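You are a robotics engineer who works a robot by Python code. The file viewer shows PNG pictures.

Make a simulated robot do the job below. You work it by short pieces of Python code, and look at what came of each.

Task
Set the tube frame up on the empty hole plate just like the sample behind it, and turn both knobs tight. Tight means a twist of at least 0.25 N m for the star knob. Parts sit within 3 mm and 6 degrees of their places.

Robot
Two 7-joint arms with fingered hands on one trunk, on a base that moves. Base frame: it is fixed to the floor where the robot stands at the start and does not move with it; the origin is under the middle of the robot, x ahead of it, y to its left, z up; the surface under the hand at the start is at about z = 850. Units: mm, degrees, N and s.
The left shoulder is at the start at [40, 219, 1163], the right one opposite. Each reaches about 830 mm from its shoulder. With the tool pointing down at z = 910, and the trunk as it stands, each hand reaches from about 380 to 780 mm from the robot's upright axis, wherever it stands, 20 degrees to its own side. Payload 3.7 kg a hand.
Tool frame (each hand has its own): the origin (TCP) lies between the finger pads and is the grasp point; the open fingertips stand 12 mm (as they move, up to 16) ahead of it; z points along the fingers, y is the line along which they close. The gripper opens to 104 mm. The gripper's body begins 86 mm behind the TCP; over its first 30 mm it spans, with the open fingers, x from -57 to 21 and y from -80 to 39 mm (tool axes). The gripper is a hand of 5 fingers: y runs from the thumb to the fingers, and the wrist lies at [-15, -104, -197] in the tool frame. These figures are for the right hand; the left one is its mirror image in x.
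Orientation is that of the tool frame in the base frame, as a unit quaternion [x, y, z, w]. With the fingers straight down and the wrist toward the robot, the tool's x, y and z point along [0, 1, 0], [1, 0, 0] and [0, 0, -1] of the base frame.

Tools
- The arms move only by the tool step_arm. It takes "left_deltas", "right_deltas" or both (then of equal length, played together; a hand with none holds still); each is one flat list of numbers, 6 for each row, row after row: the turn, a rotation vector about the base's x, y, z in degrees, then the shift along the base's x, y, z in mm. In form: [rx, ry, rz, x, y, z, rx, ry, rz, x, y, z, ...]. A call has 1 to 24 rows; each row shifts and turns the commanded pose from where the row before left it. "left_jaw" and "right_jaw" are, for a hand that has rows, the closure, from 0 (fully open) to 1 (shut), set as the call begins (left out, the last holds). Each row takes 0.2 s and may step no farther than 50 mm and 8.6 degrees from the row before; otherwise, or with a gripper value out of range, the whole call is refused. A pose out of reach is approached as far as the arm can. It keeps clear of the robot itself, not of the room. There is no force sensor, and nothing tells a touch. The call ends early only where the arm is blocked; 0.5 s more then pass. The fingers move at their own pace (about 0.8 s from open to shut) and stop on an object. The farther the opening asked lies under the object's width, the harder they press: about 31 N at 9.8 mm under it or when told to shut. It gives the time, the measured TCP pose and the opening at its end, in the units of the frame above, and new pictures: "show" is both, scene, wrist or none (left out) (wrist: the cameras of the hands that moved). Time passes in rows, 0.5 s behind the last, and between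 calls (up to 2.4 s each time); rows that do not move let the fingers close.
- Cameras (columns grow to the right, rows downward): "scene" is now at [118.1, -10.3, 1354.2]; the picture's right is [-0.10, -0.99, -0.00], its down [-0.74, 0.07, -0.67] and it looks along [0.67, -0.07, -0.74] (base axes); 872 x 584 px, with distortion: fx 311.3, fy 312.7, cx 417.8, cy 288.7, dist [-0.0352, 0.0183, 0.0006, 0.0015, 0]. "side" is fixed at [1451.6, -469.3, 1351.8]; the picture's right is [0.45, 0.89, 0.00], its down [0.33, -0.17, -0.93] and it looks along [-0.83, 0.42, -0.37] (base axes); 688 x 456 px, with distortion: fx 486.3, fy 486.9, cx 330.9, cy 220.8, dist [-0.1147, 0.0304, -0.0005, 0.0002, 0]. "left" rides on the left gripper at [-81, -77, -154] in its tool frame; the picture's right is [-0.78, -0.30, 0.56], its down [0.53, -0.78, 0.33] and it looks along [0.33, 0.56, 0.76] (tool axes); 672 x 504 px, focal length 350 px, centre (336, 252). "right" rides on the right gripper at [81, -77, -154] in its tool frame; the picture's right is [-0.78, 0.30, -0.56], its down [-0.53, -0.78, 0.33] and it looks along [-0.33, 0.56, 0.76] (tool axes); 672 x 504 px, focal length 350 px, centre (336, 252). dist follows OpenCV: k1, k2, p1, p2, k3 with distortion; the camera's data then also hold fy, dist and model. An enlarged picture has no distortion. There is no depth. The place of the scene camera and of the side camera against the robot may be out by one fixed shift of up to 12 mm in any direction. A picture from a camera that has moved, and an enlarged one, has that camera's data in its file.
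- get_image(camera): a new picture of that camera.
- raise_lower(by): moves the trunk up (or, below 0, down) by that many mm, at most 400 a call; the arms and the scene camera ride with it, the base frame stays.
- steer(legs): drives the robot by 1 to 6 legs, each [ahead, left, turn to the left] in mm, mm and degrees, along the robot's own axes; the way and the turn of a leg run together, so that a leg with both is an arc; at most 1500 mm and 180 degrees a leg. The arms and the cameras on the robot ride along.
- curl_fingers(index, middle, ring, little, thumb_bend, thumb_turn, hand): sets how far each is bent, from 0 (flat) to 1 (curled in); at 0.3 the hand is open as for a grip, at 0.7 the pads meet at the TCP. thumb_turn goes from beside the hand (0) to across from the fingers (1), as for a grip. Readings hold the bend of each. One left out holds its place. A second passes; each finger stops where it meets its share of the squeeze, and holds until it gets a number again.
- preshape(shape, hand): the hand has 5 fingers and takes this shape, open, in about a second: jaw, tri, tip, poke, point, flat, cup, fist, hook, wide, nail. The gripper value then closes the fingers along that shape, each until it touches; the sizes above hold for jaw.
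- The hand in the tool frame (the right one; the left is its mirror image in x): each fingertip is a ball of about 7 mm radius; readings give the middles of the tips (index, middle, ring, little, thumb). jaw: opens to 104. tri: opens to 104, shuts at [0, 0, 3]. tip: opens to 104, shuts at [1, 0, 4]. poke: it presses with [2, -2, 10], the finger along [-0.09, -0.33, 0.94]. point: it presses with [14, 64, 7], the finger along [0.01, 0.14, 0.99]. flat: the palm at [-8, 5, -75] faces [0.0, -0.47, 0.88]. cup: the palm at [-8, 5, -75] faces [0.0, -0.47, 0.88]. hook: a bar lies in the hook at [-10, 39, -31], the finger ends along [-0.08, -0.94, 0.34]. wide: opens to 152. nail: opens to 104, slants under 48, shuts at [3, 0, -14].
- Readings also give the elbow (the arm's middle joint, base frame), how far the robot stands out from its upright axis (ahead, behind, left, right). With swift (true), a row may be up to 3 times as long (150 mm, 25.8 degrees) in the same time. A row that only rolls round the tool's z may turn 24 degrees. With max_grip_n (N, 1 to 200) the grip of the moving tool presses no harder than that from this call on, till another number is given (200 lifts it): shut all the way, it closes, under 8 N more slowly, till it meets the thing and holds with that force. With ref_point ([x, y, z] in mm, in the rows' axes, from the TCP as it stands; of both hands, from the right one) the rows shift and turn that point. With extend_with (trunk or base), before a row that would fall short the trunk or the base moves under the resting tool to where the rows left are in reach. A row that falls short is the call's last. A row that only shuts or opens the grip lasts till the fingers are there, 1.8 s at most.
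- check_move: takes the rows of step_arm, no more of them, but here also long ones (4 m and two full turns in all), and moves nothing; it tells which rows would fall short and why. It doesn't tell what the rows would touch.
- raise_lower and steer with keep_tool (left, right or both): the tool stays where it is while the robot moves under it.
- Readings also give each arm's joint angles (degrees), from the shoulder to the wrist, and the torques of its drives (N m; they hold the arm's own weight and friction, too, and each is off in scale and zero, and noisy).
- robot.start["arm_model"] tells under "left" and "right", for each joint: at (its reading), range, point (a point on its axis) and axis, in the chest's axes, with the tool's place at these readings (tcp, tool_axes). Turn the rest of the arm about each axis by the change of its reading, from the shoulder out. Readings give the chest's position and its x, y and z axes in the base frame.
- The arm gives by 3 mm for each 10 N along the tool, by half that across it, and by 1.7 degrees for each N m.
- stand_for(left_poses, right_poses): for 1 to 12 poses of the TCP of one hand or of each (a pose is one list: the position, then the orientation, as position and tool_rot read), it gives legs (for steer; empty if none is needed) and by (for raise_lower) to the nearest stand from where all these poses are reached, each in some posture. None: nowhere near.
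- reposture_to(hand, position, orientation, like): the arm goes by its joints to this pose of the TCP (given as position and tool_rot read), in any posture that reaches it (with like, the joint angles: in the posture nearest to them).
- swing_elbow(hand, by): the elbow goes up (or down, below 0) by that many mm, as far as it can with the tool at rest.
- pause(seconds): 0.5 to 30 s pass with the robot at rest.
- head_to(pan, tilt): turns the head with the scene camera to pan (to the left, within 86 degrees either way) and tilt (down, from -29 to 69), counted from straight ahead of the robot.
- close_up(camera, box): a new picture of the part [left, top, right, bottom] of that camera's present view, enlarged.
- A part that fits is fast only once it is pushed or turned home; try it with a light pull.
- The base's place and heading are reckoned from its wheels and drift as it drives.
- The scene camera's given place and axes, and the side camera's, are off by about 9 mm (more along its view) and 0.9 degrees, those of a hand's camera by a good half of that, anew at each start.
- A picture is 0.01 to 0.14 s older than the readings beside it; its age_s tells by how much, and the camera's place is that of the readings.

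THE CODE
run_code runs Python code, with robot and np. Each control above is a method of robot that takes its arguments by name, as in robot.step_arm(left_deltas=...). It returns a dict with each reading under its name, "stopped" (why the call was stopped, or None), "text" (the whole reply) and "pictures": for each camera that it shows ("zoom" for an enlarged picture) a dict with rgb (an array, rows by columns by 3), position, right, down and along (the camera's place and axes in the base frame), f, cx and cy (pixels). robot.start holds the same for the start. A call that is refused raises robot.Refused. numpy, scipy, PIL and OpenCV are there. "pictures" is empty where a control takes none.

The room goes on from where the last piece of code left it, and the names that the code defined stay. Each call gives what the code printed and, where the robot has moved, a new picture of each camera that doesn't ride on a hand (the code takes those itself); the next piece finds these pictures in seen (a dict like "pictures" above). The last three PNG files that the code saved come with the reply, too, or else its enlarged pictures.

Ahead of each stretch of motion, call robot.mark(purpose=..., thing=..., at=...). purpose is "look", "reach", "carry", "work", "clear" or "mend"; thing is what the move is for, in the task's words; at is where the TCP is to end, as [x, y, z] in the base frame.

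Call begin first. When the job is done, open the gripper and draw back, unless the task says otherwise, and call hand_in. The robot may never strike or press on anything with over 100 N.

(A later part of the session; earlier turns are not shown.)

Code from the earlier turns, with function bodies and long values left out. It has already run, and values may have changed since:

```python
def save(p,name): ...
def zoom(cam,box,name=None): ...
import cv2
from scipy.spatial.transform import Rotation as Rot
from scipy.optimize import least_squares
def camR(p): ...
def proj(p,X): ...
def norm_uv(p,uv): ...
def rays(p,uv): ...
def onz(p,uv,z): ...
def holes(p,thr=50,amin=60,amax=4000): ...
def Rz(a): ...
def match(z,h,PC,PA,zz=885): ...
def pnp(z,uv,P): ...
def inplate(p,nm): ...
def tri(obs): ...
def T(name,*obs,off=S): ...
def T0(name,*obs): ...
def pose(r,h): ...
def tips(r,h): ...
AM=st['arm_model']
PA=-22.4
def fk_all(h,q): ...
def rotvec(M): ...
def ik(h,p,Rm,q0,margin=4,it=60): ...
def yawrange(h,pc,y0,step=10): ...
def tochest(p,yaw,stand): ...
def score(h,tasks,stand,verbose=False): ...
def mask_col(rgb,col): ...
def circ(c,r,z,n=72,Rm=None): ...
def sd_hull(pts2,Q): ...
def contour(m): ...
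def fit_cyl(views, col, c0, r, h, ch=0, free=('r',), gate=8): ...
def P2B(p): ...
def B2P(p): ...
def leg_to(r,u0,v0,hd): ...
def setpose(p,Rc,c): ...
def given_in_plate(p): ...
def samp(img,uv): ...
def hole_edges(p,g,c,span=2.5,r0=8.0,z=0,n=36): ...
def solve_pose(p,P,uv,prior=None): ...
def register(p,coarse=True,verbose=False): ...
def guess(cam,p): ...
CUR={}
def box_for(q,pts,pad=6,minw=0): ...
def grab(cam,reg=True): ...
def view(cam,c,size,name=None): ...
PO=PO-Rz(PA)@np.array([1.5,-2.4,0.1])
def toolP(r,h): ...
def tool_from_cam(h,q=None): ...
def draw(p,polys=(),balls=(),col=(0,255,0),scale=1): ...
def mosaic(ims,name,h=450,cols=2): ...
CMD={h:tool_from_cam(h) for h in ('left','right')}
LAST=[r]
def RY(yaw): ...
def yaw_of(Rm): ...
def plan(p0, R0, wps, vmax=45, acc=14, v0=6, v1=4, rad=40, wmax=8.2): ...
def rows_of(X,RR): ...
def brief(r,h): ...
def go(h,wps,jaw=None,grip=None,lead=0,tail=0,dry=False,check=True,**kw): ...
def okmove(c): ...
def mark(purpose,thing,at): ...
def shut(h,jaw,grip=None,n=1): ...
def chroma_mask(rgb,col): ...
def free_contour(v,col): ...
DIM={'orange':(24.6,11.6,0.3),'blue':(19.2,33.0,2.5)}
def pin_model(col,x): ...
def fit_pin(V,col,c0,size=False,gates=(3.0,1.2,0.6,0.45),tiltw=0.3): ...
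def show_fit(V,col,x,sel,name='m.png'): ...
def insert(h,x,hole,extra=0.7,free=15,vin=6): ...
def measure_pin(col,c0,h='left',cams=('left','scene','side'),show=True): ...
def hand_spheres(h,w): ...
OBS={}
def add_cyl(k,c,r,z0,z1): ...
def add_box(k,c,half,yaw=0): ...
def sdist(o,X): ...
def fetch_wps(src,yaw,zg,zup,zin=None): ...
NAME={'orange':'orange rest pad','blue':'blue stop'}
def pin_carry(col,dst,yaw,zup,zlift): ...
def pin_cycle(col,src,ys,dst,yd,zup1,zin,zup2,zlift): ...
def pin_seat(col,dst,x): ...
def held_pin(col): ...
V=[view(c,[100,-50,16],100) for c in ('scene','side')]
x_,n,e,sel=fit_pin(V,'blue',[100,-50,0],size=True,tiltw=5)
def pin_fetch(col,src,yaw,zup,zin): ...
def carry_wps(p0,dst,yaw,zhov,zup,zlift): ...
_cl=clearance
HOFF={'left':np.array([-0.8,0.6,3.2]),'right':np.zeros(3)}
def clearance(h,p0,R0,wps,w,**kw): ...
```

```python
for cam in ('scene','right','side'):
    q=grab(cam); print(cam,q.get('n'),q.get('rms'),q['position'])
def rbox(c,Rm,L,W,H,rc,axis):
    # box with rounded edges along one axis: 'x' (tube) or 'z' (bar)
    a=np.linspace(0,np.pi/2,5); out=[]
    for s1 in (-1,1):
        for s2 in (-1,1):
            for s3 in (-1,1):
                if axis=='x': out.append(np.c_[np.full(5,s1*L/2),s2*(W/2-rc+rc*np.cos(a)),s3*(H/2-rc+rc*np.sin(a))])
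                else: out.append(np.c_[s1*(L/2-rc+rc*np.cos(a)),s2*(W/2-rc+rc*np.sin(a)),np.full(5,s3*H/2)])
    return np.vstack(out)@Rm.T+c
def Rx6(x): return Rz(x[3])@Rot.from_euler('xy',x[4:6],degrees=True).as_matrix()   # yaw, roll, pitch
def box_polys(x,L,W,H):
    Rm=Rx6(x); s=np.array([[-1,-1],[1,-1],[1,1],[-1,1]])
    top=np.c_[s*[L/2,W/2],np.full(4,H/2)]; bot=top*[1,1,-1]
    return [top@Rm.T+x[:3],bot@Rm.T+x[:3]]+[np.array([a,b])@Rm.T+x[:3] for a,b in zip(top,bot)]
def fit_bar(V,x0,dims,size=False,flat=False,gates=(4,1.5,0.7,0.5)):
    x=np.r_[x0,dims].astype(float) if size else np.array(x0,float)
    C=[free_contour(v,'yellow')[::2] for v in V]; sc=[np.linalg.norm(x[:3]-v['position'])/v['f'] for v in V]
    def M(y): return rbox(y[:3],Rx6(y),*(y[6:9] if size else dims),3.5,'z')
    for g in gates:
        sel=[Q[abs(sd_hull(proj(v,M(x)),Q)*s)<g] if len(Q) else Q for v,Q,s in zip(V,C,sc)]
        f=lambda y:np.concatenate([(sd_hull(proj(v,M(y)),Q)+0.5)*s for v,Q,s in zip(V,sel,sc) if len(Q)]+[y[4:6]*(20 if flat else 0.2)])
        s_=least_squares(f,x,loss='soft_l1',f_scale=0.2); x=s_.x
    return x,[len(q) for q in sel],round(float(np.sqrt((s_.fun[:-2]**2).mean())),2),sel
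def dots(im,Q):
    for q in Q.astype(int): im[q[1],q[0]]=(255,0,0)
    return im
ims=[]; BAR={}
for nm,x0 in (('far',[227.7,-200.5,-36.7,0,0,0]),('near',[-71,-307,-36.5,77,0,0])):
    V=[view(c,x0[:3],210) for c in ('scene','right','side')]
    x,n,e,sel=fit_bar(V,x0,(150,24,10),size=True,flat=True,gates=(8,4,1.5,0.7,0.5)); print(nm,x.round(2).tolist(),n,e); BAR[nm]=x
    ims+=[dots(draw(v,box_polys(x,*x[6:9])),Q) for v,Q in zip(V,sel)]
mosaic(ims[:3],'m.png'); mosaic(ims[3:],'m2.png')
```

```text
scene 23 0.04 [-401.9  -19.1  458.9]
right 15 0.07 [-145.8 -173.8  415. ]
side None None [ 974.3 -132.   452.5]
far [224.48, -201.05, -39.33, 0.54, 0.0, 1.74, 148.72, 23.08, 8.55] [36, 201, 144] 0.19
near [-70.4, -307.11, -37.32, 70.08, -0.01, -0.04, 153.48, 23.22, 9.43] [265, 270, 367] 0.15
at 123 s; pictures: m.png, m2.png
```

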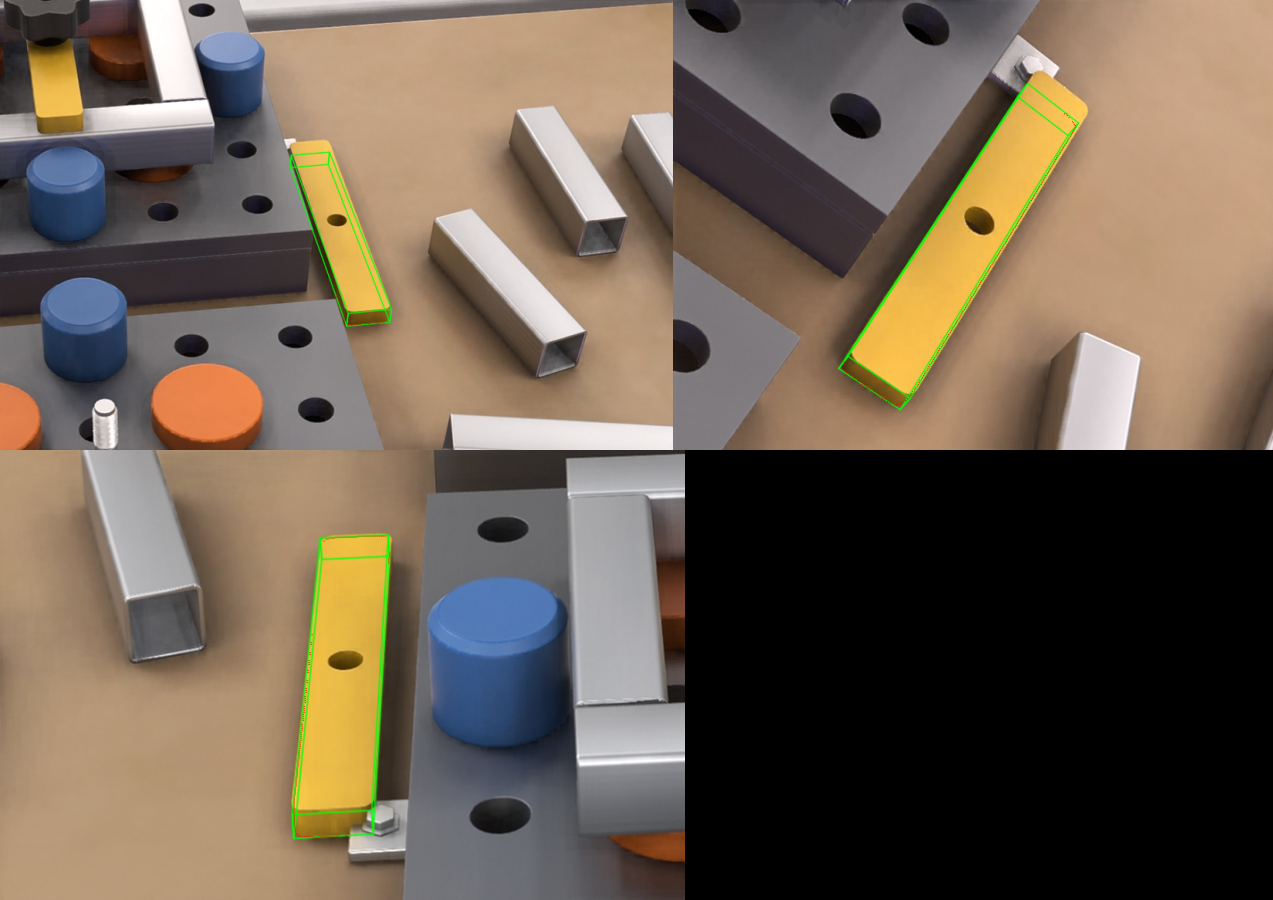

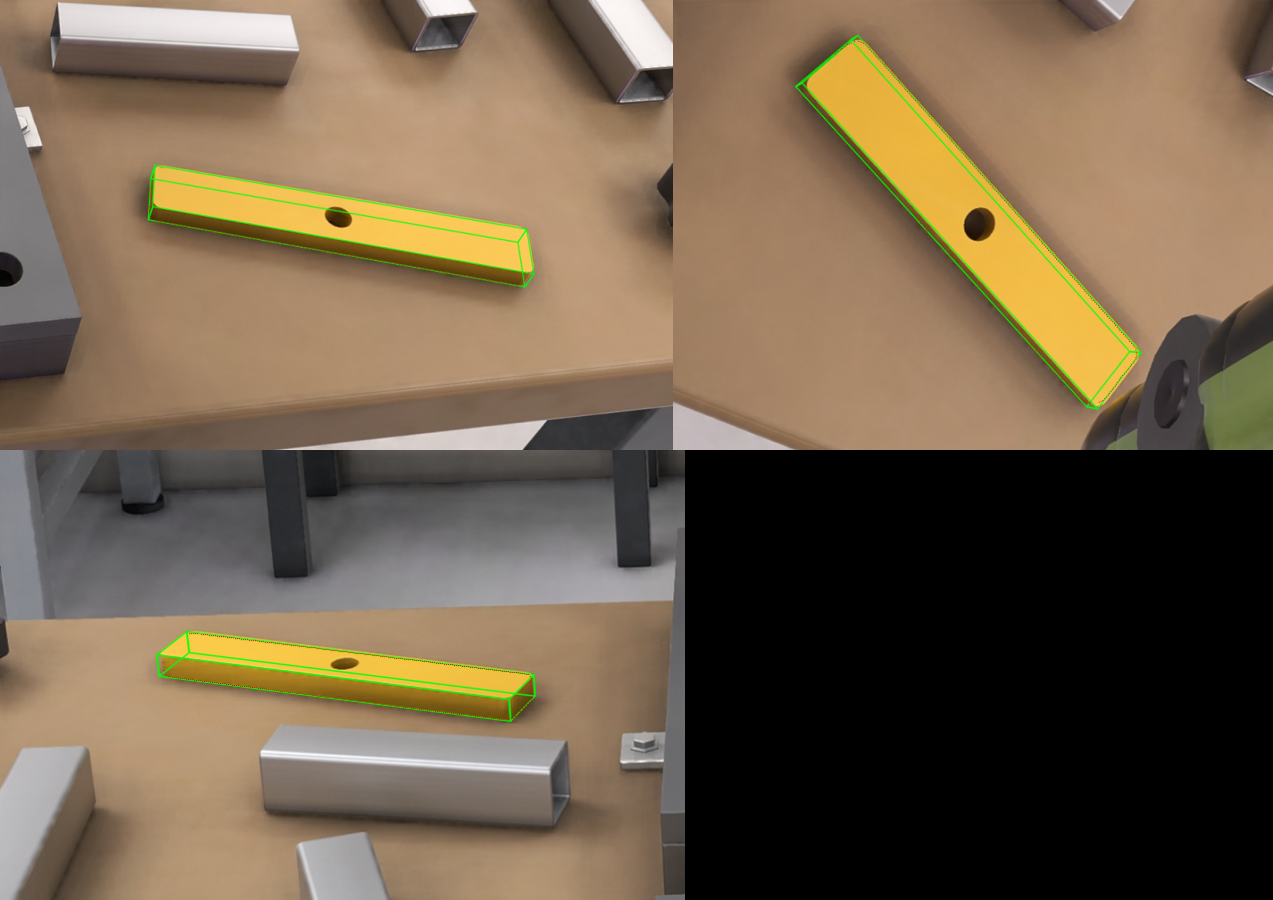

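```python
def RT_(yaw,ty=0,tx=0):
    # ty: lean about the closing line, tx: lean about the tool's x
    return RY(yaw)@Rot.from_euler('yx',[ty,tx],degrees=True).as_matrix()
print(RT_(90,10)[:,2],RT_(90,0,10)[:,2])
def score2(h,tasks,stand):
    u0,v0,hd,cz=stand; rng=np.array(AM[h]['range']); out={}
    for k,(p,Rm) in tasks.items():
        pc=Rz(-hd)@np.array([p[0]-u0,p[1]-v0,p[2]+893-cz])
        q,e=ik(h,pc,Rz(-hd)@Rm,[60,38,-65,100,60,-72,15],margin=1,it=40)
        mm=np.r_[np.minimum(q-rng[:,0],rng[:,1]-q),q[3]-20]
        out[k]=(round(float(mm.min())),int(mm.argmin())+1) if e<1.5 else (-round(e),0)
    return out
RT={'L1':((111,-479,-22),RT_(88)),'L2':((154,-397,-22),RT_(90)),'S1':((245,-335,-22),RT_(93,-12)),'S3':((34,-267,-22),RT_(-11)),'bar2':((-71,-307,-30),RT_(-20)),'bar2b':((-71,-307,-30),RT_(160)),'knobN':((-86,-465,-22),RT_(60)),'knobF':((294,-490,-22),RT_(20)),'tubeN':((-66,0,32),RT_(0)),'tubeNh':((-66,-50,110),RT_(15)),'tubeF':((66,0,32),RT_(0)),'Sleft':((0,117,32),RT_(90)),'kL1':((0,50,70),RT_(140)),'kL2':((0,50,70),RT_(20)),'kR1':((0,-50,70),RT_(140)),'kR2':((0,-50,70),RT_(20))}
LT={'b1':((73,279,0),RT_(-20)),'b2':((73,355,0),RT_(-20)),'sL':((0,150,26),RT_(-10)),'sR':((0,-150,26),RT_(-10)),'sRh':((0,-100,115),RT_(-15)),'end':((165,-200,-30),RT_(-90)),'mid':((210,-240,-30),RT_(-90)),'barL':((0,50,50),RT_(-90))}
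res=[]
for u0 in (-430,-400,-370):
  for v0 in (-200,-150,-100):
    for hd in (0,10):
      for cz in (1160,1225):
        s_=(u0,v0,hd,cz); a=score2('right',RT,s_); b=score2('left',LT,s_)
        vals=[v[0] for k,v in {**a,**b}.items() if not k.startswith('bar2')]+[max(a['bar2'][0],a['bar2b'][0])]
        res.append((min(vals),s_,a,b))
for x_ in sorted(res,key=lambda t:-t[0])[:6]: print(x_[0],x_[1],'\n  ',x_[2],'\n  ',x_[3])
```

```text
[-0.2  0.  -1. ] [-0.  -0.2 -1. ]
7 (-370, -150, 0, 1160) 
   {'L1': (32, 6), 'L2': (33, 6), 'S1': (30, 8), 'S3': (14, 4), 'bar2': (-37, 0), 'bar2b': (24, 6), 'knobN': (15, 4), 'knobF': (31, 8), 'tubeN': (7, 2), 'tubeNh': (21, 4), 'tubeF': (16, 2), 'Sleft': (10, 2), 'kL1': (9, 2), 'kL2': (11, 2), 'kR1': (27, 2), 'kR2': (27, 6)} 
   {'b1': (41, 4), 'b2': (55, 4), 'sL': (7, 4), 'sR': (15, 4), 'sRh': (9, 4), 'end': (32, 2), 'mid': (7, 8), 'barL': (28, 4)}
-4 (-370, -150, 0, 1225) 
   {'L1': (36, 6), 'L2': (37, 6), 'S1': (22, 8), 'S3': (20, 4), 'bar2': (3, 4), 'bar2b': (27, 6), 'knobN': (21, 4), 'knobF': (23, 8), 'tubeN': (8, 2), 'tubeNh': (21, 4), 'tubeF': (16, 2), 'Sleft': (9, 2), 'kL1': (8, 2), 'kL2': (12, 2), 'kR1': (27, 2), 'kR2': (25, 6)} 
   {'b1': (45, 4), 'b2': (58, 5), 'sL': (11, 4), 'sR': (19, 4), 'sRh': (8, 4), 'end': (29, 2), 'mid': (-4, 0), 'barL': (30, 4)}
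-7 (-370, -100, 0, 1160) 
   {'L1': (28, 6), 'L2': (30, 6), 'S1': (26, 8), 'S3': (11, 4), 'bar2': (-60, 0), 'bar2b': (22, 6), 'knobN': (22, 4), 'knobF': (21, 8), 'tubeN': (15, 2), 'tubeNh': (12, 4), 'tubeF': (23, 6), 'Sleft': (18, 2), 'kL1': (18, 2), 'kL2': (20, 2), 'kR1': (28, 6), 'kR2': (20, 4)} 
   {'b1': (34, 4), 'b2': (45, 4), 'sL': (3, 4), 'sR': (23, 4), 'sRh': (15, 4), 'end': (24, 2), 'mid': (-7, 0), 'barL': (26, 4)}
-9 (-370, -200, 10, 1160) 
   {'L1': (42, 6), 'L2': (40, 6), 'S1': (45, 6), 'S3': (12, 4), 'bar2': (-43, 0), 'bar2b': (27, 4), 'knobN': (4, 4), 'knobF': (51, 8), 'tubeN': (7, 2), 'tubeNh': (22, 2), 'tubeF': (17, 2), 'Sleft': (12, 2), 'kL1': (13, 2), 'kL2': (13, 2), 'kR1': (31, 6), 'kR2': (25, 6)} 
   {'b1': (57, 4), 'b2': (50, 8), 'sL': (19, 4), 'sR': (17, 4), 'sRh': (13, 4), 'end': (23, 2), 'mid': (-9, 0), 'barL': (34, 6)}
-13 (-400, -150, 0, 1160) 
   {'L1': (30, 6), 'L2': (31, 6), 'S1': (11, 8), 'S3': (20, 4), 'bar2': (-5, 0), 'bar2b': (23, 6), 'knobN': (20, 4), 'knobF': (13, 8), 'tubeN': (10, 2), 'tubeNh': (25, 4), 'tubeF': (16, 2), 'Sleft': (8, 2), 'kL1': (5, 2), 'kL2': (12, 2), 'kR1': (25, 2), 'kR2': (28, 6)} 
   {'b1': (47, 4), 'b2': (61, 4), 'sL': (13, 4), 'sR': (21, 4), 'sRh': (15, 4), 'end': (26, 2), 'mid': (-13, 0), 'barL': (35, 4)}
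-17 (-370, -100, 0, 1225) 
   {'L1': (32, 6), 'L2': (34, 6), 'S1': (17, 8), 'S3': (17, 4), 'bar2': (-2, 0), 'bar2b': (25, 6), 'knobN': (28, 4), 'knobF': (11, 8), 'tubeN': (15, 2), 'tubeNh': (12, 4), 'tubeF': (22, 6), 'Sleft': (18, 2), 'kL1': (18, 2), 'kL2': (21, 2), 'kR1': (31, 6), 'kR2': (22, 4)} 
   {'b1': (38, 4), 'b2': (50, 4), 'sL': (8, 4), 'sR': (20, 6), 'sRh': (14, 4), 'end': (21, 2), 'mid': (-17, 0), 'barL': (28, 4)}
at 123 s; pictures: none, as the robot has not moved
```

```python
RT={'L1':((111,-479,-22),RT_(88)),'L2':((154,-397,-22),RT_(90)),'S1':((245,-335,-22),RT_(93,-10)),'S3':((34,-267,-22),RT_(-11)),'bar2':((-71,-307,-30),RT_(-20)),'bar2b':((-71,-307,-30),RT_(160)),'end':((163,-200,-30),RT_(90,-35)),'knobN':((-86,-465,-22),RT_(60)),'knobF':((294,-490,-22),RT_(20)),'tubeN':((-66,0,32),RT_(0)),'tubeNh':((-66,-50,110),RT_(15)),'tubeF':((66,0,32),RT_(0)),'Sleft':((0,117,32),RT_(90)),'kL1':((0,50,70),RT_(140)),'kL2':((0,50,70),RT_(20)),'kR1':((0,-50,70),RT_(140)),'kR2':((0,-50,70),RT_(20))}
LT={'b1':((73,279,0),RT_(-10)),'b2':((73,355,0),RT_(0)),'sL':((0,150,26),RT_(-10)),'sR':((0,-150,26),RT_(-10)),'sRh':((0,-100,115),RT_(-15))}
print(RT_(90,-35)[:,2])
res=[]
for u0 in (-470,-440,-410):
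  for v0 in (-150,-100,-50):
    for hd in (10,20):
      for cz in (1160,1225):
        s_=(u0,v0,hd,cz); a=score2('right',RT,s_); b=score2('left',LT,s_)
        vals=[v[0] for k,v in {**a,**b}.items() if not k.startswith('bar2')]+[max(a['bar2'][0],a['bar2b'][0])]
        res.append((min(vals),s_,a,b))
for x_ in sorted(res,key=lambda t:-t[0])[:6]: print(x_[0],x_[1],'\n  ',x_[2],'\n  ',x_[3])
```

```text
[ 0.6 -0.  -0.8]
16 (-440, -150, 20, 1225) 
   {'L1': (40, 6), 'L2': (39, 6), 'S1': (17, 8), 'S3': (18, 4), 'bar2': (1, 4), 'bar2b': (29, 6), 'end': (48, 4), 'knobN': (24, 4), 'knobF': (19, 8), 'tubeN': (18, 6), 'tubeNh': (16, 4), 'tubeF': (22, 6), 'Sleft': (32, 2), 'kL1': (31, 6), 'kL2': (25, 6), 'kR1': (31, 6), 'kR2': (24, 6)} 
   {'b1': (47, 8), 'b2': (36, 8), 'sL': (41, 4), 'sR': (24, 2), 'sRh': (33, 2)}
15 (-410, -150, 10, 1225) 
   {'L1': (37, 6), 'L2': (38, 6), 'S1': (15, 8), 'S3': (20, 4), 'bar2': (3, 4), 'bar2b': (27, 6), 'end': (50, 4), 'knobN': (22, 4), 'knobF': (20, 8), 'tubeN': (18, 6), 'tubeNh': (19, 4), 'tubeF': (22, 6), 'Sleft': (20, 2), 'kL1': (20, 2), 'kL2': (23, 2), 'kR1': (31, 6), 'kR2': (25, 6)} 
   {'b1': (58, 4), 'b2': (58, 8), 'sL': (26, 4), 'sR': (28, 6), 'sRh': (24, 4)}
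14 (-410, -150, 10, 1160) 
   {'L1': (33, 6), 'L2': (34, 6), 'S1': (25, 8), 'S3': (14, 4), 'bar2': (-40, 0), 'bar2b': (24, 6), 'end': (43, 4), 'knobN': (17, 4), 'knobF': (28, 8), 'tubeN': (19, 2), 'tubeNh': (20, 4), 'tubeF': (23, 6), 'Sleft': (20, 2), 'kL1': (20, 2), 'kL2': (23, 2), 'kR1': (28, 6), 'kR2': (26, 6)} 
   {'b1': (53, 4), 'b2': (58, 6), 'sL': (22, 4), 'sR': (27, 6), 'sRh': (25, 4)}
12 (-440, -150, 20, 1160) 
   {'L1': (37, 6), 'L2': (35, 6), 'S1': (26, 8), 'S3': (12, 4), 'bar2': (-53, 0), 'bar2b': (25, 6), 'end': (42, 4), 'knobN': (18, 4), 'knobF': (28, 8), 'tubeN': (20, 6), 'tubeNh': (16, 4), 'tubeF': (22, 6), 'Sleft': (32, 2), 'kL1': (28, 6), 'kL2': (25, 6), 'kR1': (28, 6), 'kR2': (24, 4)} 
   {'b1': (52, 8), 'b2': (42, 8), 'sL': (38, 4), 'sR': (24, 2), 'sRh': (33, 2)}
12 (-410, -150, 20, 1225) 
   {'L1': (41, 5), 'L2': (43, 6), 'S1': (34, 8), 'S3': (13, 4), 'bar2': (-24, 0), 'bar2b': (31, 4), 'end': (41, 4), 'knobN': (20, 4), 'knobF': (34, 8), 'tubeN': (17, 6), 'tubeNh': (12, 4), 'tubeF': (20, 6), 'Sleft': (32, 2), 'kL1': (34, 6), 'kL2': (23, 6), 'kR1': (33, 6), 'kR2': (21, 4)} 
   {'b1': (56, 8), 'b2': (46, 8), 'sL': (34, 4), 'sR': (26, 2), 'sRh': (32, 4)}
11 (-410, -100, 10, 1160) 
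   {'L1': (29, 6), 'L2': (30, 6), 'S1': (19, 8), 'S3': (12, 4), 'bar2': (-60, 0), 'bar2b': (22, 6), 'end': (42, 4), 'knobN': (24, 4), 'knobF': (17, 8), 'tubeN': (20, 6), 'tubeNh': (11, 4), 'tubeF': (23, 6), 'Sleft': (29, 2), 'kL1': (28, 6), 'kL2': (26, 6), 'kR1': (27, 6), 'kR2': (19, 4)} 
   {'b1': (47, 4), 'b2': (54, 4), 'sL': (19, 4), 'sR': (26, 2), 'sRh': (30, 6)}
at 123 s; pictures: none, as the robot has not moved
```

```python
c=CMD['left'][0]; wp=[([c[0],c[1],85],None,30),([-32,343,130],RY(-67))]
print(clearance('left',*CMD['left'],wp,37,rad=40,skip=['plate'],top=3))
mark('clear','blue stop',(-32,343,130))
r=go('left',wp,jaw=0.44,lead=1,rad=40,v0=4)
for cam in ('scene','left','side'):
    q=grab(cam); print(cam,q.get('n'),q.get('rms'))
for k,o in OBS.items():
    if k[0]=='p' and len(k)==3:
        col='blue' if o[4]>20 else 'orange'; V=[view(cm,[k[1],k[2],10],90) for cm in ('scene','side')]
        x,n,e,_=fit_pin(V,col,[k[1],k[2],0],tiltw=3); print(k,col,x[:3],n,e)
leg=leg_to(r,-414,-150,11); print(leg)
mark('reach','long tube',(154,-397,-23))
r=robot.steer(legs=[leg]); LAST[0]=r; print(r['text'])
```

```text
[(6.5, ('p', -50, 0), [-100.0, 53.0, 22.0]), (10.6, ('p', -100, 50), [-100.0, 53.0, 22.0]), (17.7, ('p', -50, 100), [-100.0, 53.0, 22.0])]
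t=127.0 left read [-32.4 343.8 131. ] yaw -66.7 tilt [-0.3 -0.1] cmd [-32. 343. 130.] gap 58.3 q [83, 68, -69, 84, 115, -82, -51] stopped: None
scene 27 0.04
left 10 0.07
side None None
('p', -50, 100) orange [-50.3 100.1   0.2] [155, 138] 0.16
('p', 50, 100) orange [ 50.2 100.3   0.1] [131, 95] 0.15
('p', 50, 0) orange [49.9 -0.4  0.4] [135, 95] 0.17
('p', 50, -100) orange [ 49.5 -99.6   0.4] [138, 159] 0.16
('p', -50, 0) orange [-49.7  -0.    0.3] [144, 141] 0.15
('p', -50, -100) orange [-50.4 -99.7   0.3] [155, 151] 0.17
('p', 100, -50) blue [ 99.9 -49.5   0.1] [65, 108] 0.16
('p', 100, 50) blue [100.2  50.2   0.1] [72, 105] 0.2
('p', -100, -50) blue [-100.5  -50.2   -0.2] [176, 65] 0.24
('p', -100, 50) blue [-100.7   49.5   -0.1] [160, 63] 0.17
[88.58055659580798, -143.8397377187799, 10.700000000000003]
time_s: 129.1
left_position: [707.3, 295.4, 1023.7]
left_tool_rot: [0.995, 0.098, -0.002, -0.003]
left_finger_gap: 58.3
left_shape: tri
left_bend: [0.47, 0.48, 0.95, 0.96, 0.48, 1.0]
left_fingertips: [[-8.9, 35.0, 3.8], [8.9, 36.1, 4.1], [25.5, -6.5, -55.8], [36.0, -8.6, -62.8], [0.1, -36.7, 3.6]]
left_joint angles: [83.5, 68.1, -68.6, 83.7, 114.7, -81.9, -51.2]
left_joint torques: [11.77, 1.33, 6.61, 0.16, 0.47, 0.5, 0.03]
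left_elbow: [435.6, 507.8, 1148.0]
right_position: [547.8, -277.3, 1150.4]
right_tool_rot: [0.773, 0.635, -0.001, 0.0]
right_finger_gap: 103.6
right_shape: jaw
right_bend: [0.3, 0.3, 0.3, 0.3, 0.3, 0.97]
right_fingertips: [[5.9, 58.3, 2.9], [-11.0, 59.5, 3.9], [-28.3, 59.0, 0.3], [-42.3, 57.3, -18.3], [0.1, -59.4, 1.9]]
right_joint angles: [88.4, 53.5, -45.8, 118.0, -104.8, 109.7, -126.8]
right_joint torques: [13.04, 0.85, 4.78, -1.14, -0.51, -0.5, 0.16]
right_elbow: [310.6, -461.7, 1165.9]
trunk travel left (down, up): [-394.0, 77.0]
robot x, y, heading: [166.8, 45.3, -11.2]
stands out: [549.0, 347.0, 571.0, 543.0]
chest position: [167.9, 43.0, 1156.9]
chest axes: [[0.9811, -0.1935, -0.0021], [0.1935, 0.9811, -0.0002], [0.0021, -0.0002, 1.0]]
head pan, tilt: [-5.8, 47.7]
at 129 s; pictures: scene, side, 332_zoom.png, 333_zoom.png, 334_zoom.png
```

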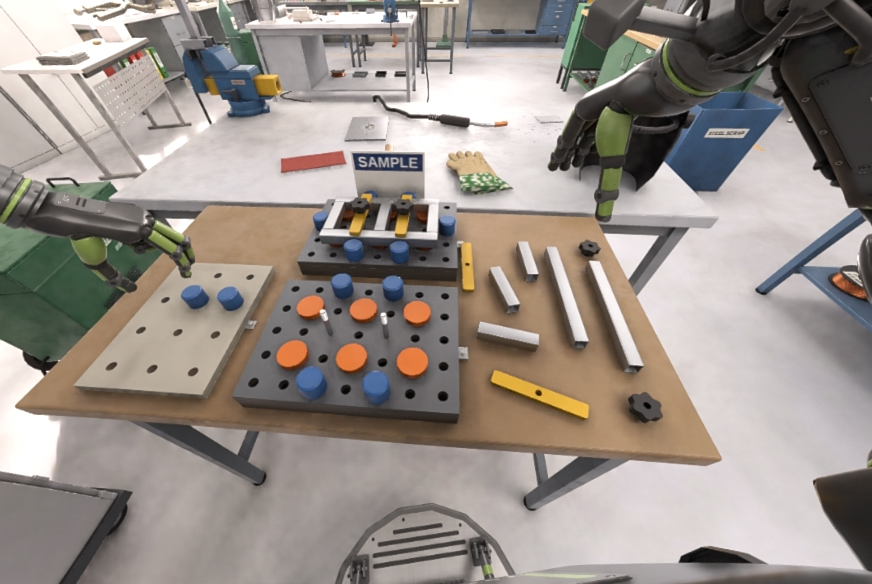

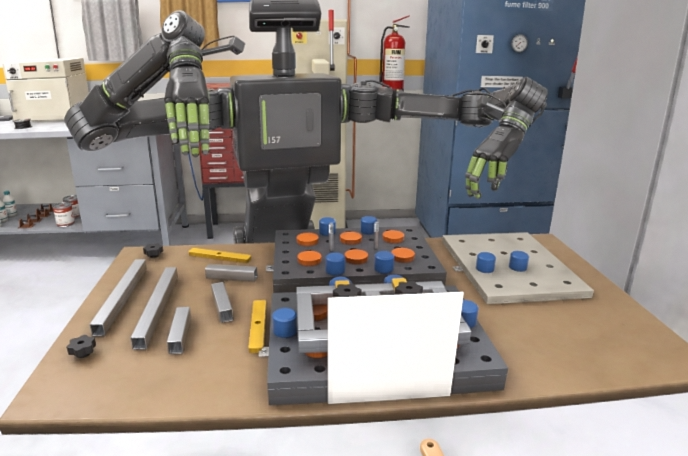

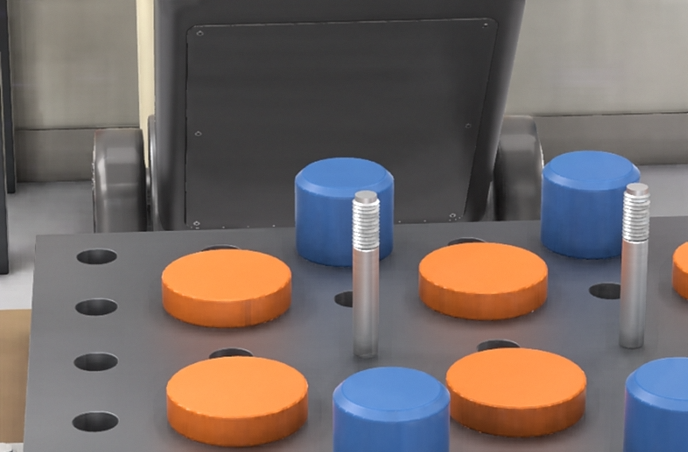

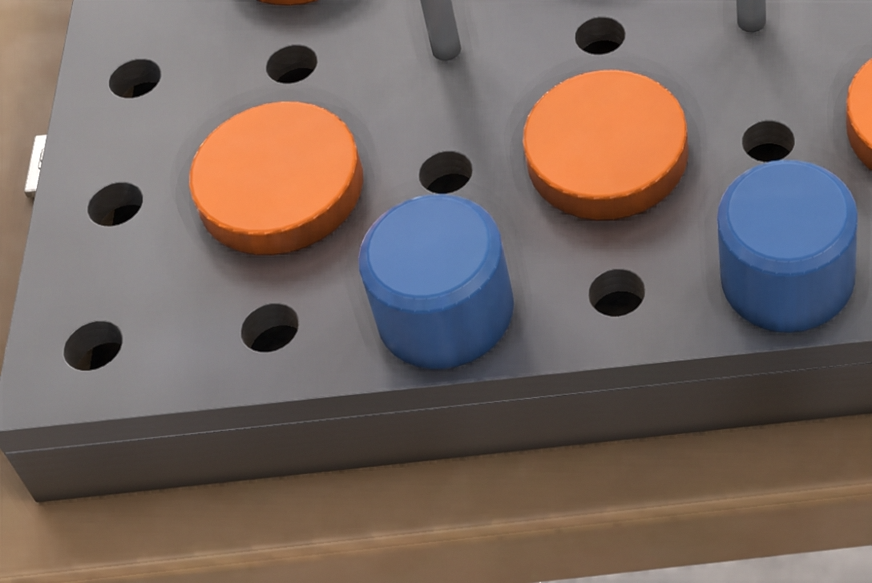

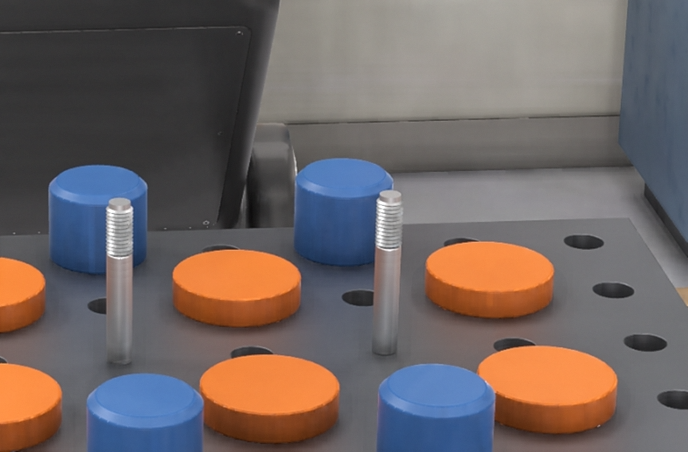

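```python
for cam in ('scene','left','right','side'):
    q=grab(cam)
    if cam!='side':
        g0=guess(cam,q['raw']); print(cam,q['n'],q['rms'],q['position'],q['position']-g0['position'],np.degrees(rotvec(camR(q)@camR(g0).T)).round(2).tolist())
for h in ('left','right'):
    a,Ra=tool_from_cam(h); b,Rb=toolP(r,h); print(h,a,a-b,yaw_of(Ra)-yaw_of(Rb))
def hull_samples(uv,step):
    hull=cv2.convexHull(uv.astype(np.float32),returnPoints=False).ravel(); Hh=uv[hull]; E=np.roll(Hh,-1,0)-Hh; Ln=np.linalg.norm(E,axis=1)
    N=np.c_[E[:,1],-E[:,0]]/(Ln[:,None]+1e-9)
    if ((Hh.mean(0)-Hh[Ln.argmax()])@N[Ln.argmax()])>0: N=-N
    Q=[];NN=[]
    for a,e,l,n in zip(Hh,E,Ln,N):
        if l<2.5*step: continue
        k=max(3,int(l/step))
        for f in (np.arange(k)+0.5)/k: Q.append(a+e*f); NN.append(n)
    return np.array(Q),np.array(NN)
def occl_mask(v,Q,sph):
    if sph is None: return np.zeros(len(Q),bool)
    d=rays(v,Q); C=sph[:,:3]-v['position']; t=d@C.T; dist=np.sqrt(np.maximum((C**2).sum(1)[None]-t**2,0))
    return ((dist<sph[:,3][None]+1.5)&(t>0)).any(1)
def hand_world(h,w=None):
    p,Rm=tool_from_cam(h) if CUR[h].get('rms',9)<1 else toolP(LAST[0],h); t=np.array(LAST[0][h+'_fingertips']); w=w or (t[0,1]-t[4,1])/2
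    S_=hand_spheres(h,w)[:-5]; return np.c_[p+S_[:,:3]@Rm.T,S_[:,3]]
def fit_edges(V,model,x0,prior,sph=None,gates=(3,1.6,1.0,0.7),wts=None):
    x=np.array(x0,float); prior=np.array(prior,float)
    F=[cv2.GaussianBlur(np.sqrt(np.asarray(v['rgb']).astype(np.float32)),(0,0),0.9) for v in V]
    sc=[np.linalg.norm(x[:3]-v['position'])/v['f'] for v in V]; wts=wts or [1]*len(V)
    for g in gates:
        sel=[]
        for v,f,s in zip(V,F,sc):
            Q,N=hull_samples(proj(v,model(x)),6); Hh,W=f.shape[:2]
            k=(Q[:,0]>8)&(Q[:,1]>8)&(Q[:,0]<W-9)&(Q[:,1]<Hh-9)&~occl_mask(v,Q,sph); Q,N=Q[k],N[k]
            if not len(Q): sel.append(Q); continue
            t=np.arange(-max(g/s,2)-1,max(g/s,2)+1.01,0.25); U=Q[:,None]+t[None,:,None]*N[:,None]
            I=np.stack([samp(f[...,c],U) for c in range(3)],-1); D=np.gradient(I,axis=1)*4
            lum=D.mean(-1); G=np.sqrt(lum**2+6*((D-lum[...,None])**2).sum(-1))
            j=G[:,4:-4].argmax(1)+4; ok=(j>4)&(j<len(t)-5)&(G[np.arange(len(Q)),j]>0.12)
            sel.append((Q+t[j][:,None]*N)[ok])
        fun=lambda y:np.concatenate([sd_hull(proj(v,model(y)),Q)*s*w for v,Q,s,w in zip(V,sel,sc,wts) if len(Q)]+[(y-x0)*prior])
        s_=least_squares(fun,x,loss='cauchy',f_scale=0.3); x=s_.x
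    return x,[len(q) for q in sel],round(float(np.median(abs(s_.fun[:-len(x)]))),2),sel
def tube_model(L): return lambda y: rbox(y[:3],Rx6(y),y[6] if len(y)>6 else L,y[7] if len(y)>6 else 25,y[7] if len(y)>6 else 25,2.0,'x')
TUBE={'L1':([111.3,-479,-29.5,-1.5,0,0],258),'L2':([154.4,-397.4,-29.5,0,0,0],258),'S1':([244.6,-335.5,-29.5,3.2,0,0],108),'S2':([153.7,-273,-29.5,15.4,0,0],108),'S3':([34.3,-267.2,-29.5,78.8,0,0],108)}
ims=[]; sph=hand_world('right')
for k,(x0,L_) in TUBE.items():
    V=[view(c,x0[:3],L_*1.25+30) for c in ('scene','right','side')]
    x,n,e,sel=fit_edges(V,tube_model(L_),x0+[L_,25],[0,0,0,0,3,3,0,0],sph=sph); print(k,x.round(2).tolist(),n,e)
    if k in('L2','S3'): ims+=[dots(draw(v,box_polys(x,x[6],x[7],x[7])),Q) for v,Q in zip(V,sel)]
mosaic(ims[:3],'m.png'); mosaic(ims[3:]+[CUR['left']['rgb']],'m2.png')
```

```text
scene 27 0.04 [-298.8 -132.7  457.4] [-1.7  0.4  0. ] [0.01, 0.02, -0.06]
left 15 0.06 [-114.7  308.8  297.3] [-0.6 -1.1  0.1] [0.14, -0.06, -0.07]
right 8 0.07 [ -19.1 -237.2  414.6] [-0.2  0.6 -1.5] [0.04, -0.03, -0.03]
left [ -4.4 289.  131.9] [-1.3  0.   0.8] -0.15681145760509452
right [  66.1 -301.7  257.9] [-1.6 -0.4  0.1] -0.0783789922591609
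L1 [111.74, -479.56, -28.94, -1.53, 0.01, 0.13, 257.73, 24.38] [191, 58, 117] 0.14
L2 [154.79, -397.5, -29.16, 0.01, 0.05, 0.01, 258.61, 24.36] [175, 170, 112] 0.14
S1 [245.01, -336.45, -29.14, 3.13, -0.01, 0.07, 108.16, 23.81] [86, 164, 91] 0.11
S2 [154.09, -273.57, -29.13, 15.31, -0.69, 0.27, 108.08, 23.8] [101, 173, 68] 0.11
S3 [34.56, -267.72, -29.13, 78.45, 0.02, -0.06, 107.82, 24.3] [149, 178, 120] 0.1
at 129 s; pictures: m.png, m2.png
```

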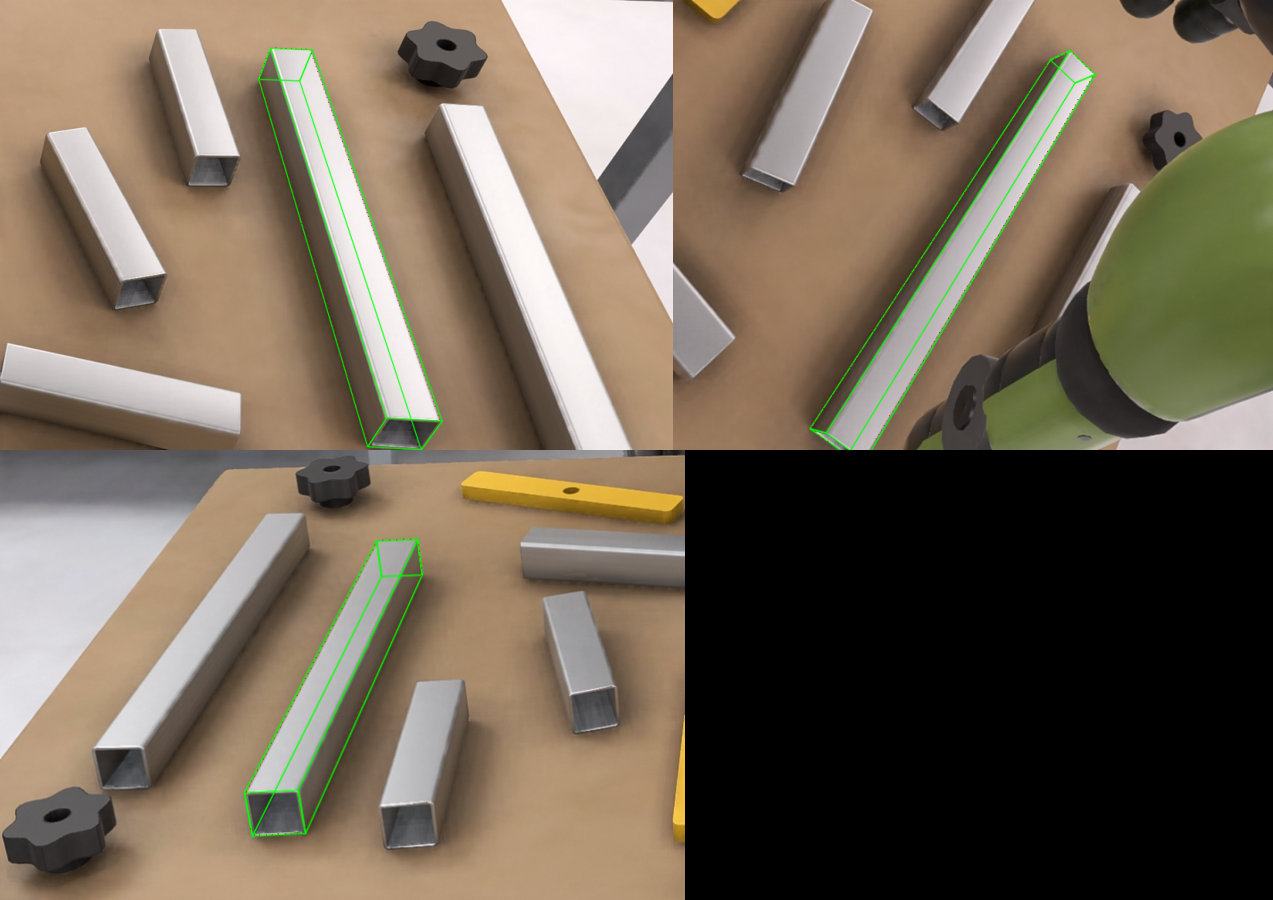

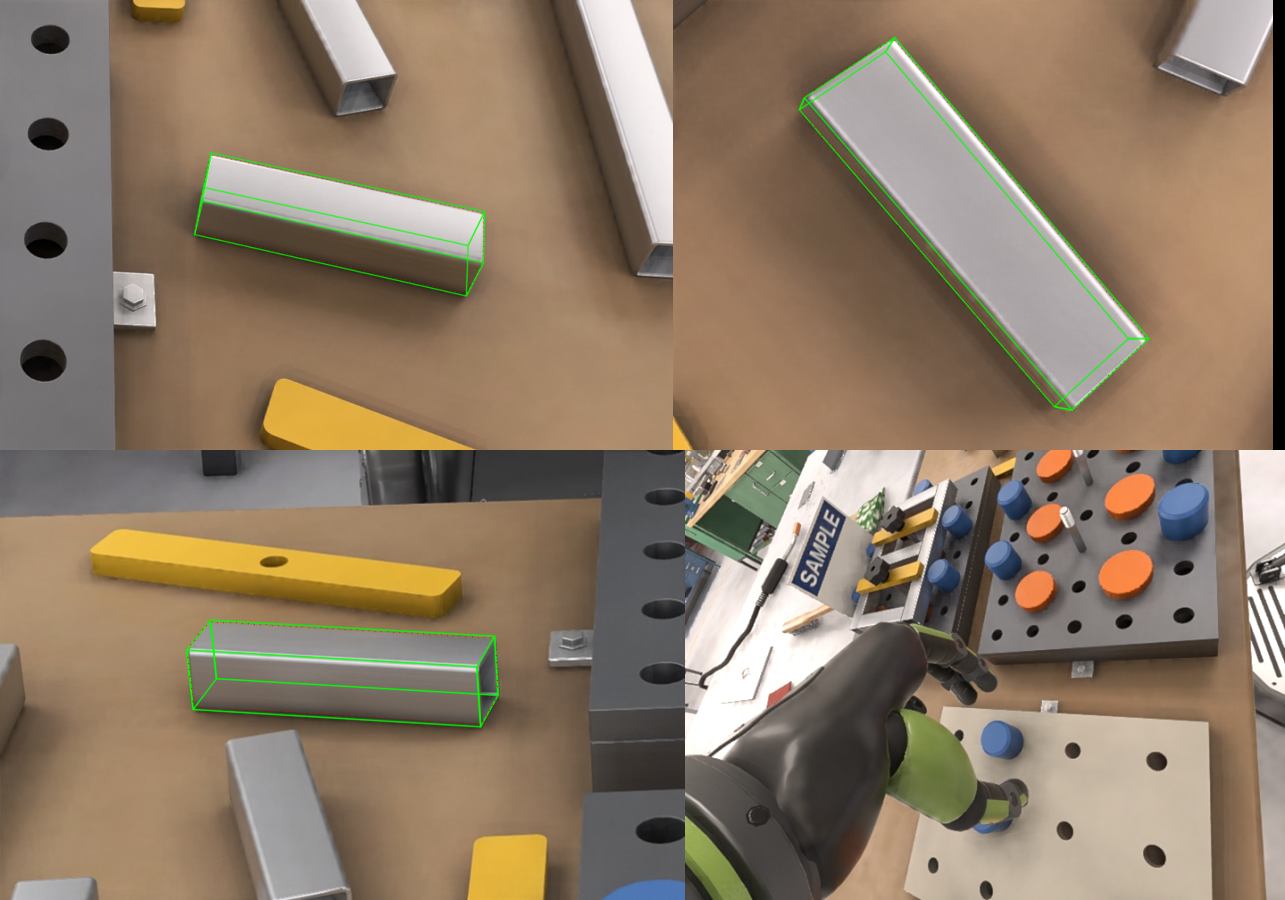

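```python
PO=PO-Rz(PA)@np.array([-1.4,0,0.2])
for h in ('left','right'): CMD[h]=tool_from_cam(h)
CMD['left']=(CMD['left'][0]-[-0.5,0.8,1.3],CMD['left'][1])
TUBE={'L1':([111.6,-479.4,-29.3,-1.5,0,0],258),'L2':([154.7,-397.5,-29.3,0,0,0],258),'S1':([244.9,-336.2,-29.3,3.1,0,0],108),'S2':([154,-273.4,-29.3,15.3,0,0],108),'S3':([34.5,-267.6,-29.3,78.5,0,0],108)}
TW=24.2
def tube_model(L): return lambda y: rbox(y[:3],Rx6(y),L,TW,TW,1.8,'x')
for k,(x0,L_) in TUBE.items(): add_box(k,x0[:3],(L_/2,12.1,12.1),x0[3])
add_box('barF',(227.7,-200.5,-36.7),(77,12,5),1); add_box('barN',(-70.6,-307.1,-36.7),(77,12,5),70.1)
add_cyl('knobN',(-86.4,-465.3),27,-42,-17.5); add_cyl('knobF',(294,-490.2),27,-42,-17.5)
def chestT(r): return np.array(r['chest position']),np.array(r['chest axes']).T
cp,cR=chestT(r); print(cR)
cR=Rz(r['robot x, y, heading'][2])
def ik_plate(h,p,Rm,seed=None,it=100):
    cp=np.array(LAST[0]['chest position']); return ik(h,cR.T@(P2B(p)-cp),cR.T@Rz(PA)@Rm,seed if seed is not None else [60,38,-65,100,60,-72,15],it=it)
def fk_plate(h,q):
    p,Rm,pts,_=fk_all(h,q); cp=np.array(LAST[0]['chest position']); return B2P(cp+cR@p),Rz(-PA)@cR@Rm,np.array([B2P(cp+cR@x) for x in pts])
q0=np.array(r['right_joint angles']); print(fk_plate('right',q0)[0])
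for zt in (90,):
    q1,e=ik_plate('right',(154.7,-397.5,zt),RY(90)); print(q1,e)
    for f in np.linspace(0,1,9):
        p,Rm,pts=fk_plate('right',q0*(1-f)+q1*f); print(round(f,2),p,Rm[:,2].round(2).tolist(),'wrist',pts[5])
```

```text
[[ 1.   0.2  0. ]
 [-0.2  1.  -0. ]
 [-0.  -0.   1. ]]
[  62.2 -301.   261.7]
[ 77.2  59.9 -65.1  71.5 113.9 -86.9 -67.2] 4.4487012026191134e-13
0.0 [  62.2 -301.   261.7] [0.0, 0.0, -1.0] wrist [ -37.8 -336.1  458.7]
0.12 [  13.1 -200.2  279.6] [-0.37, 0.45, -0.81] wrist [  -1.7 -346.3  448.3]
0.25 [ -11.7 -147.5  378.2] [-0.64, 0.74, -0.22] wrist [  32.9 -359.5  433.8]
0.38 [  51.3 -167.5  495.4] [-0.46, 0.71, 0.52] wrist [  65.1 -375.9  415.4]
0.5 [ 188.8 -249.1  534. ] [0.13, 0.39, 0.91] wrist [  94.3 -395.4  393.7]
0.62 [ 317.2 -347.2  447.2] [0.75, -0.04, 0.66] wrist [ 119.9 -418.   369.3]
0.75 [ 353.6 -410.1  281. ] [0.96, -0.29, -0.06] wrist [ 141.2 -443.4  343. ]
0.88 [ 281.4 -417.6  136.8] [0.62, -0.24, -0.75] wrist [ 157.9 -471.5  315.4]
1.0 [ 154.7 -397.5   90. ] [0.0, -0.0, -1.0] wrist [ 169.7 -501.9  287.3]
at 129 s; pictures: none, as the robot has not moved
```

```python
mark('reach','long tube',(154.7,-397.5,-23))
r=robot.preshape(shape='tri',hand='right'); LAST[0]=r
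tp=np.array([154.7,-397.5,90]); tR=RY(90)
try:
    r=robot.reposture_to(hand='right',position=P2B(tp).tolist(),orientation=Rot.from_matrix(Rz(PA)@tR).as_quat().tolist(),like=q1.round(1).tolist())
    LAST[0]=r; CMD['right']=(tp,tR); print(r['text'])
except robot.Refused as ex: print('refused',ex)
```

```text
time_s: 136.4
left_position: [707.5, 296.3, 1023.4]
left_tool_rot: [0.995, 0.098, -0.002, -0.003]
left_finger_gap: 58.3
left_shape: tri
left_bend: [0.47, 0.48, 0.95, 0.96, 0.48, 1.0]
left_fingertips: [[-8.9, 35.0, 3.8], [8.9, 36.1, 4.1], [25.0, -6.4, -54.9], [36.0, -8.6, -62.8], [0.1, -36.7, 3.6]]
left_joint angles: [83.4, 68.3, -69.1, 83.8, 114.8, -81.3, -51.5]
left_joint torques: [11.96, 0.48, 6.48, -0.07, 0.51, 0.43, 0.03]
left_elbow: [435.3, 506.9, 1153.5]
right_position: [593.2, -400.2, 982.7]
right_tool_rot: [0.195, 0.981, 0.0, 0.0]
right_finger_gap: 102.2
right_shape: tri
right_bend: [0.31, 0.3, 0.95, 0.96, 0.3, 0.97]
right_fingertips: [[8.0, 57.8, 2.9], [-9.6, 59.2, 4.4], [-24.9, -8.0, -54.6], [-36.8, -8.4, -61.0], [0.0, -60.1, 2.4]]
right_joint angles: [72.8, 59.3, -58.1, 72.4, 110.6, -88.9, -66.0]
right_joint torques: [13.86, 3.98, 5.88, 1.16, 0.75, 0.28, 0.16]
right_elbow: [279.1, -471.8, 1118.3]
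trunk travel left (down, up): [-394.0, 77.0]
robot x, y, heading: [166.7, 45.3, -11.2]
stands out: [571.0, 345.0, 571.0, 553.0]
chest position: [169.4, 43.1, 1158.6]
chest axes: [[0.9811, -0.1934, -0.0021], [0.1934, 0.9811, -0.0001], [0.0021, -0.0003, 1.0]]
head pan, tilt: [-5.8, 47.7]
at 136 s; pictures: scene, side
```

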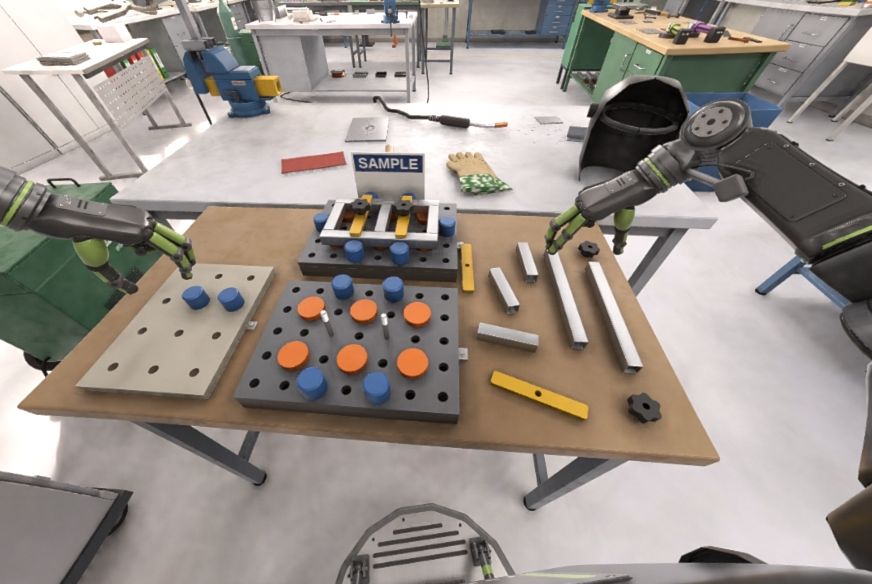

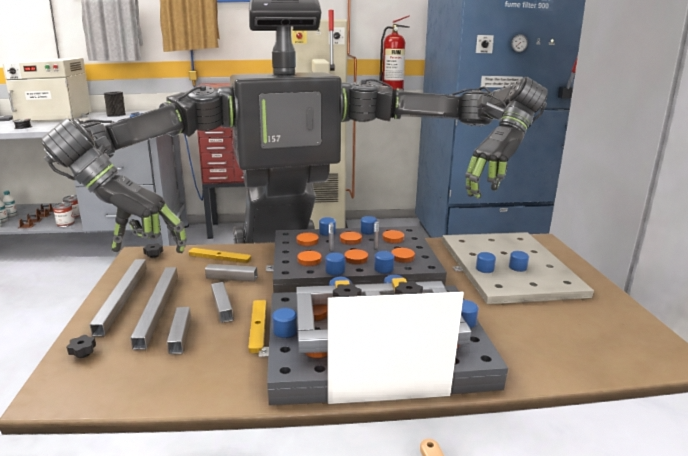

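```python
def look(*cams):
    for cam in cams: grab(cam)
    print('  reg',[(c,CUR[c].get('n'),CUR[c].get('rms')) for c in cams if c!='side'])
def tool(h):
    a,Ra=tool_from_cam(h); b,Rb=toolP(LAST[0],h)
    print('  tool cam',a,'yaw %.2f'%yaw_of(Ra),np.degrees(Ra[:2,2]),'cam-read',a-b,'cam-cmd',a-CMD[h][0]); return a,Ra
look('right','scene','side'); a,Ra=tool('right')
b,_=toolP(LAST[0],'right'); off=((a+b)/2 if CUR['right']['rms']<0.3 and np.linalg.norm(a-b)<4 else b)-CMD['right'][0]; print(off)
g=np.array([154.7,-397.5+1.0,-23])-off
print(clearance('right',*CMD['right'],[(g,)],28,top=4))
r=go('right',[(g,)],jaw=0.6,vmax=30,v1=4)
look('right','scene','side'); a,Ra=tool('right'); print(r['right_fingertips'])
b,Rb=toolP(r,'right'); tp=b+np.array(r['right_fingertips'])@Rb.T; balls=[(t,7) for t in tp]
pol=box_polys(np.array(TUBE['L2'][0]),258,TW,TW)
mosaic([draw(view(c,b+[0,0,15],150),pol,balls) for c in ('right','scene','side')],'m.png')
```

```text
reg [('right', 5, 0.05), ('scene', 29, 0.04)]
  tool cam [ 155.1 -395.6   89.1] yaw 89.92 [-0.   0.2] cam-read [-0.   2.  -1.2] cam-cmd [ 0.4  1.9 -0.9]
[ 0.4  0.9 -0.3]
[(7.0, 'table', [154.0, -397.0, -23.0]), (8.7, 'L2', [154.0, -397.0, -17.0]), (21.2, 'S1', [154.0, -397.0, -23.0]), (24.4, 'L1', [154.0, -397.0, -23.0])]
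t=138.1 right read [ 154.4 -397.2  -22.3] yaw 89.9 tilt [-0.1 -0. ] cmd [ 154.3 -397.4  -22.7] gap 41.0 q [63, 58, -62, 70, 111, -77, -75] stopped: None
  reg [('right', 0, 9), ('scene', 29, 0.05)]
  tool cam [ 157.8 -398.4  -21.9] yaw 89.92 [0. 0.] cam-read [ 3.5 -1.2  0.4] cam-cmd [ 3.5 -1.1  0.8]
[[8.6, 27.2, 3.9], [-9.4, 26.9, 4.4], [-24.9, -8.0, -54.6], [-36.1, -7.8, -62.1], [0.3, -27.7, 2.5]]
at 138 s; pictures: scene, side, m.png
```

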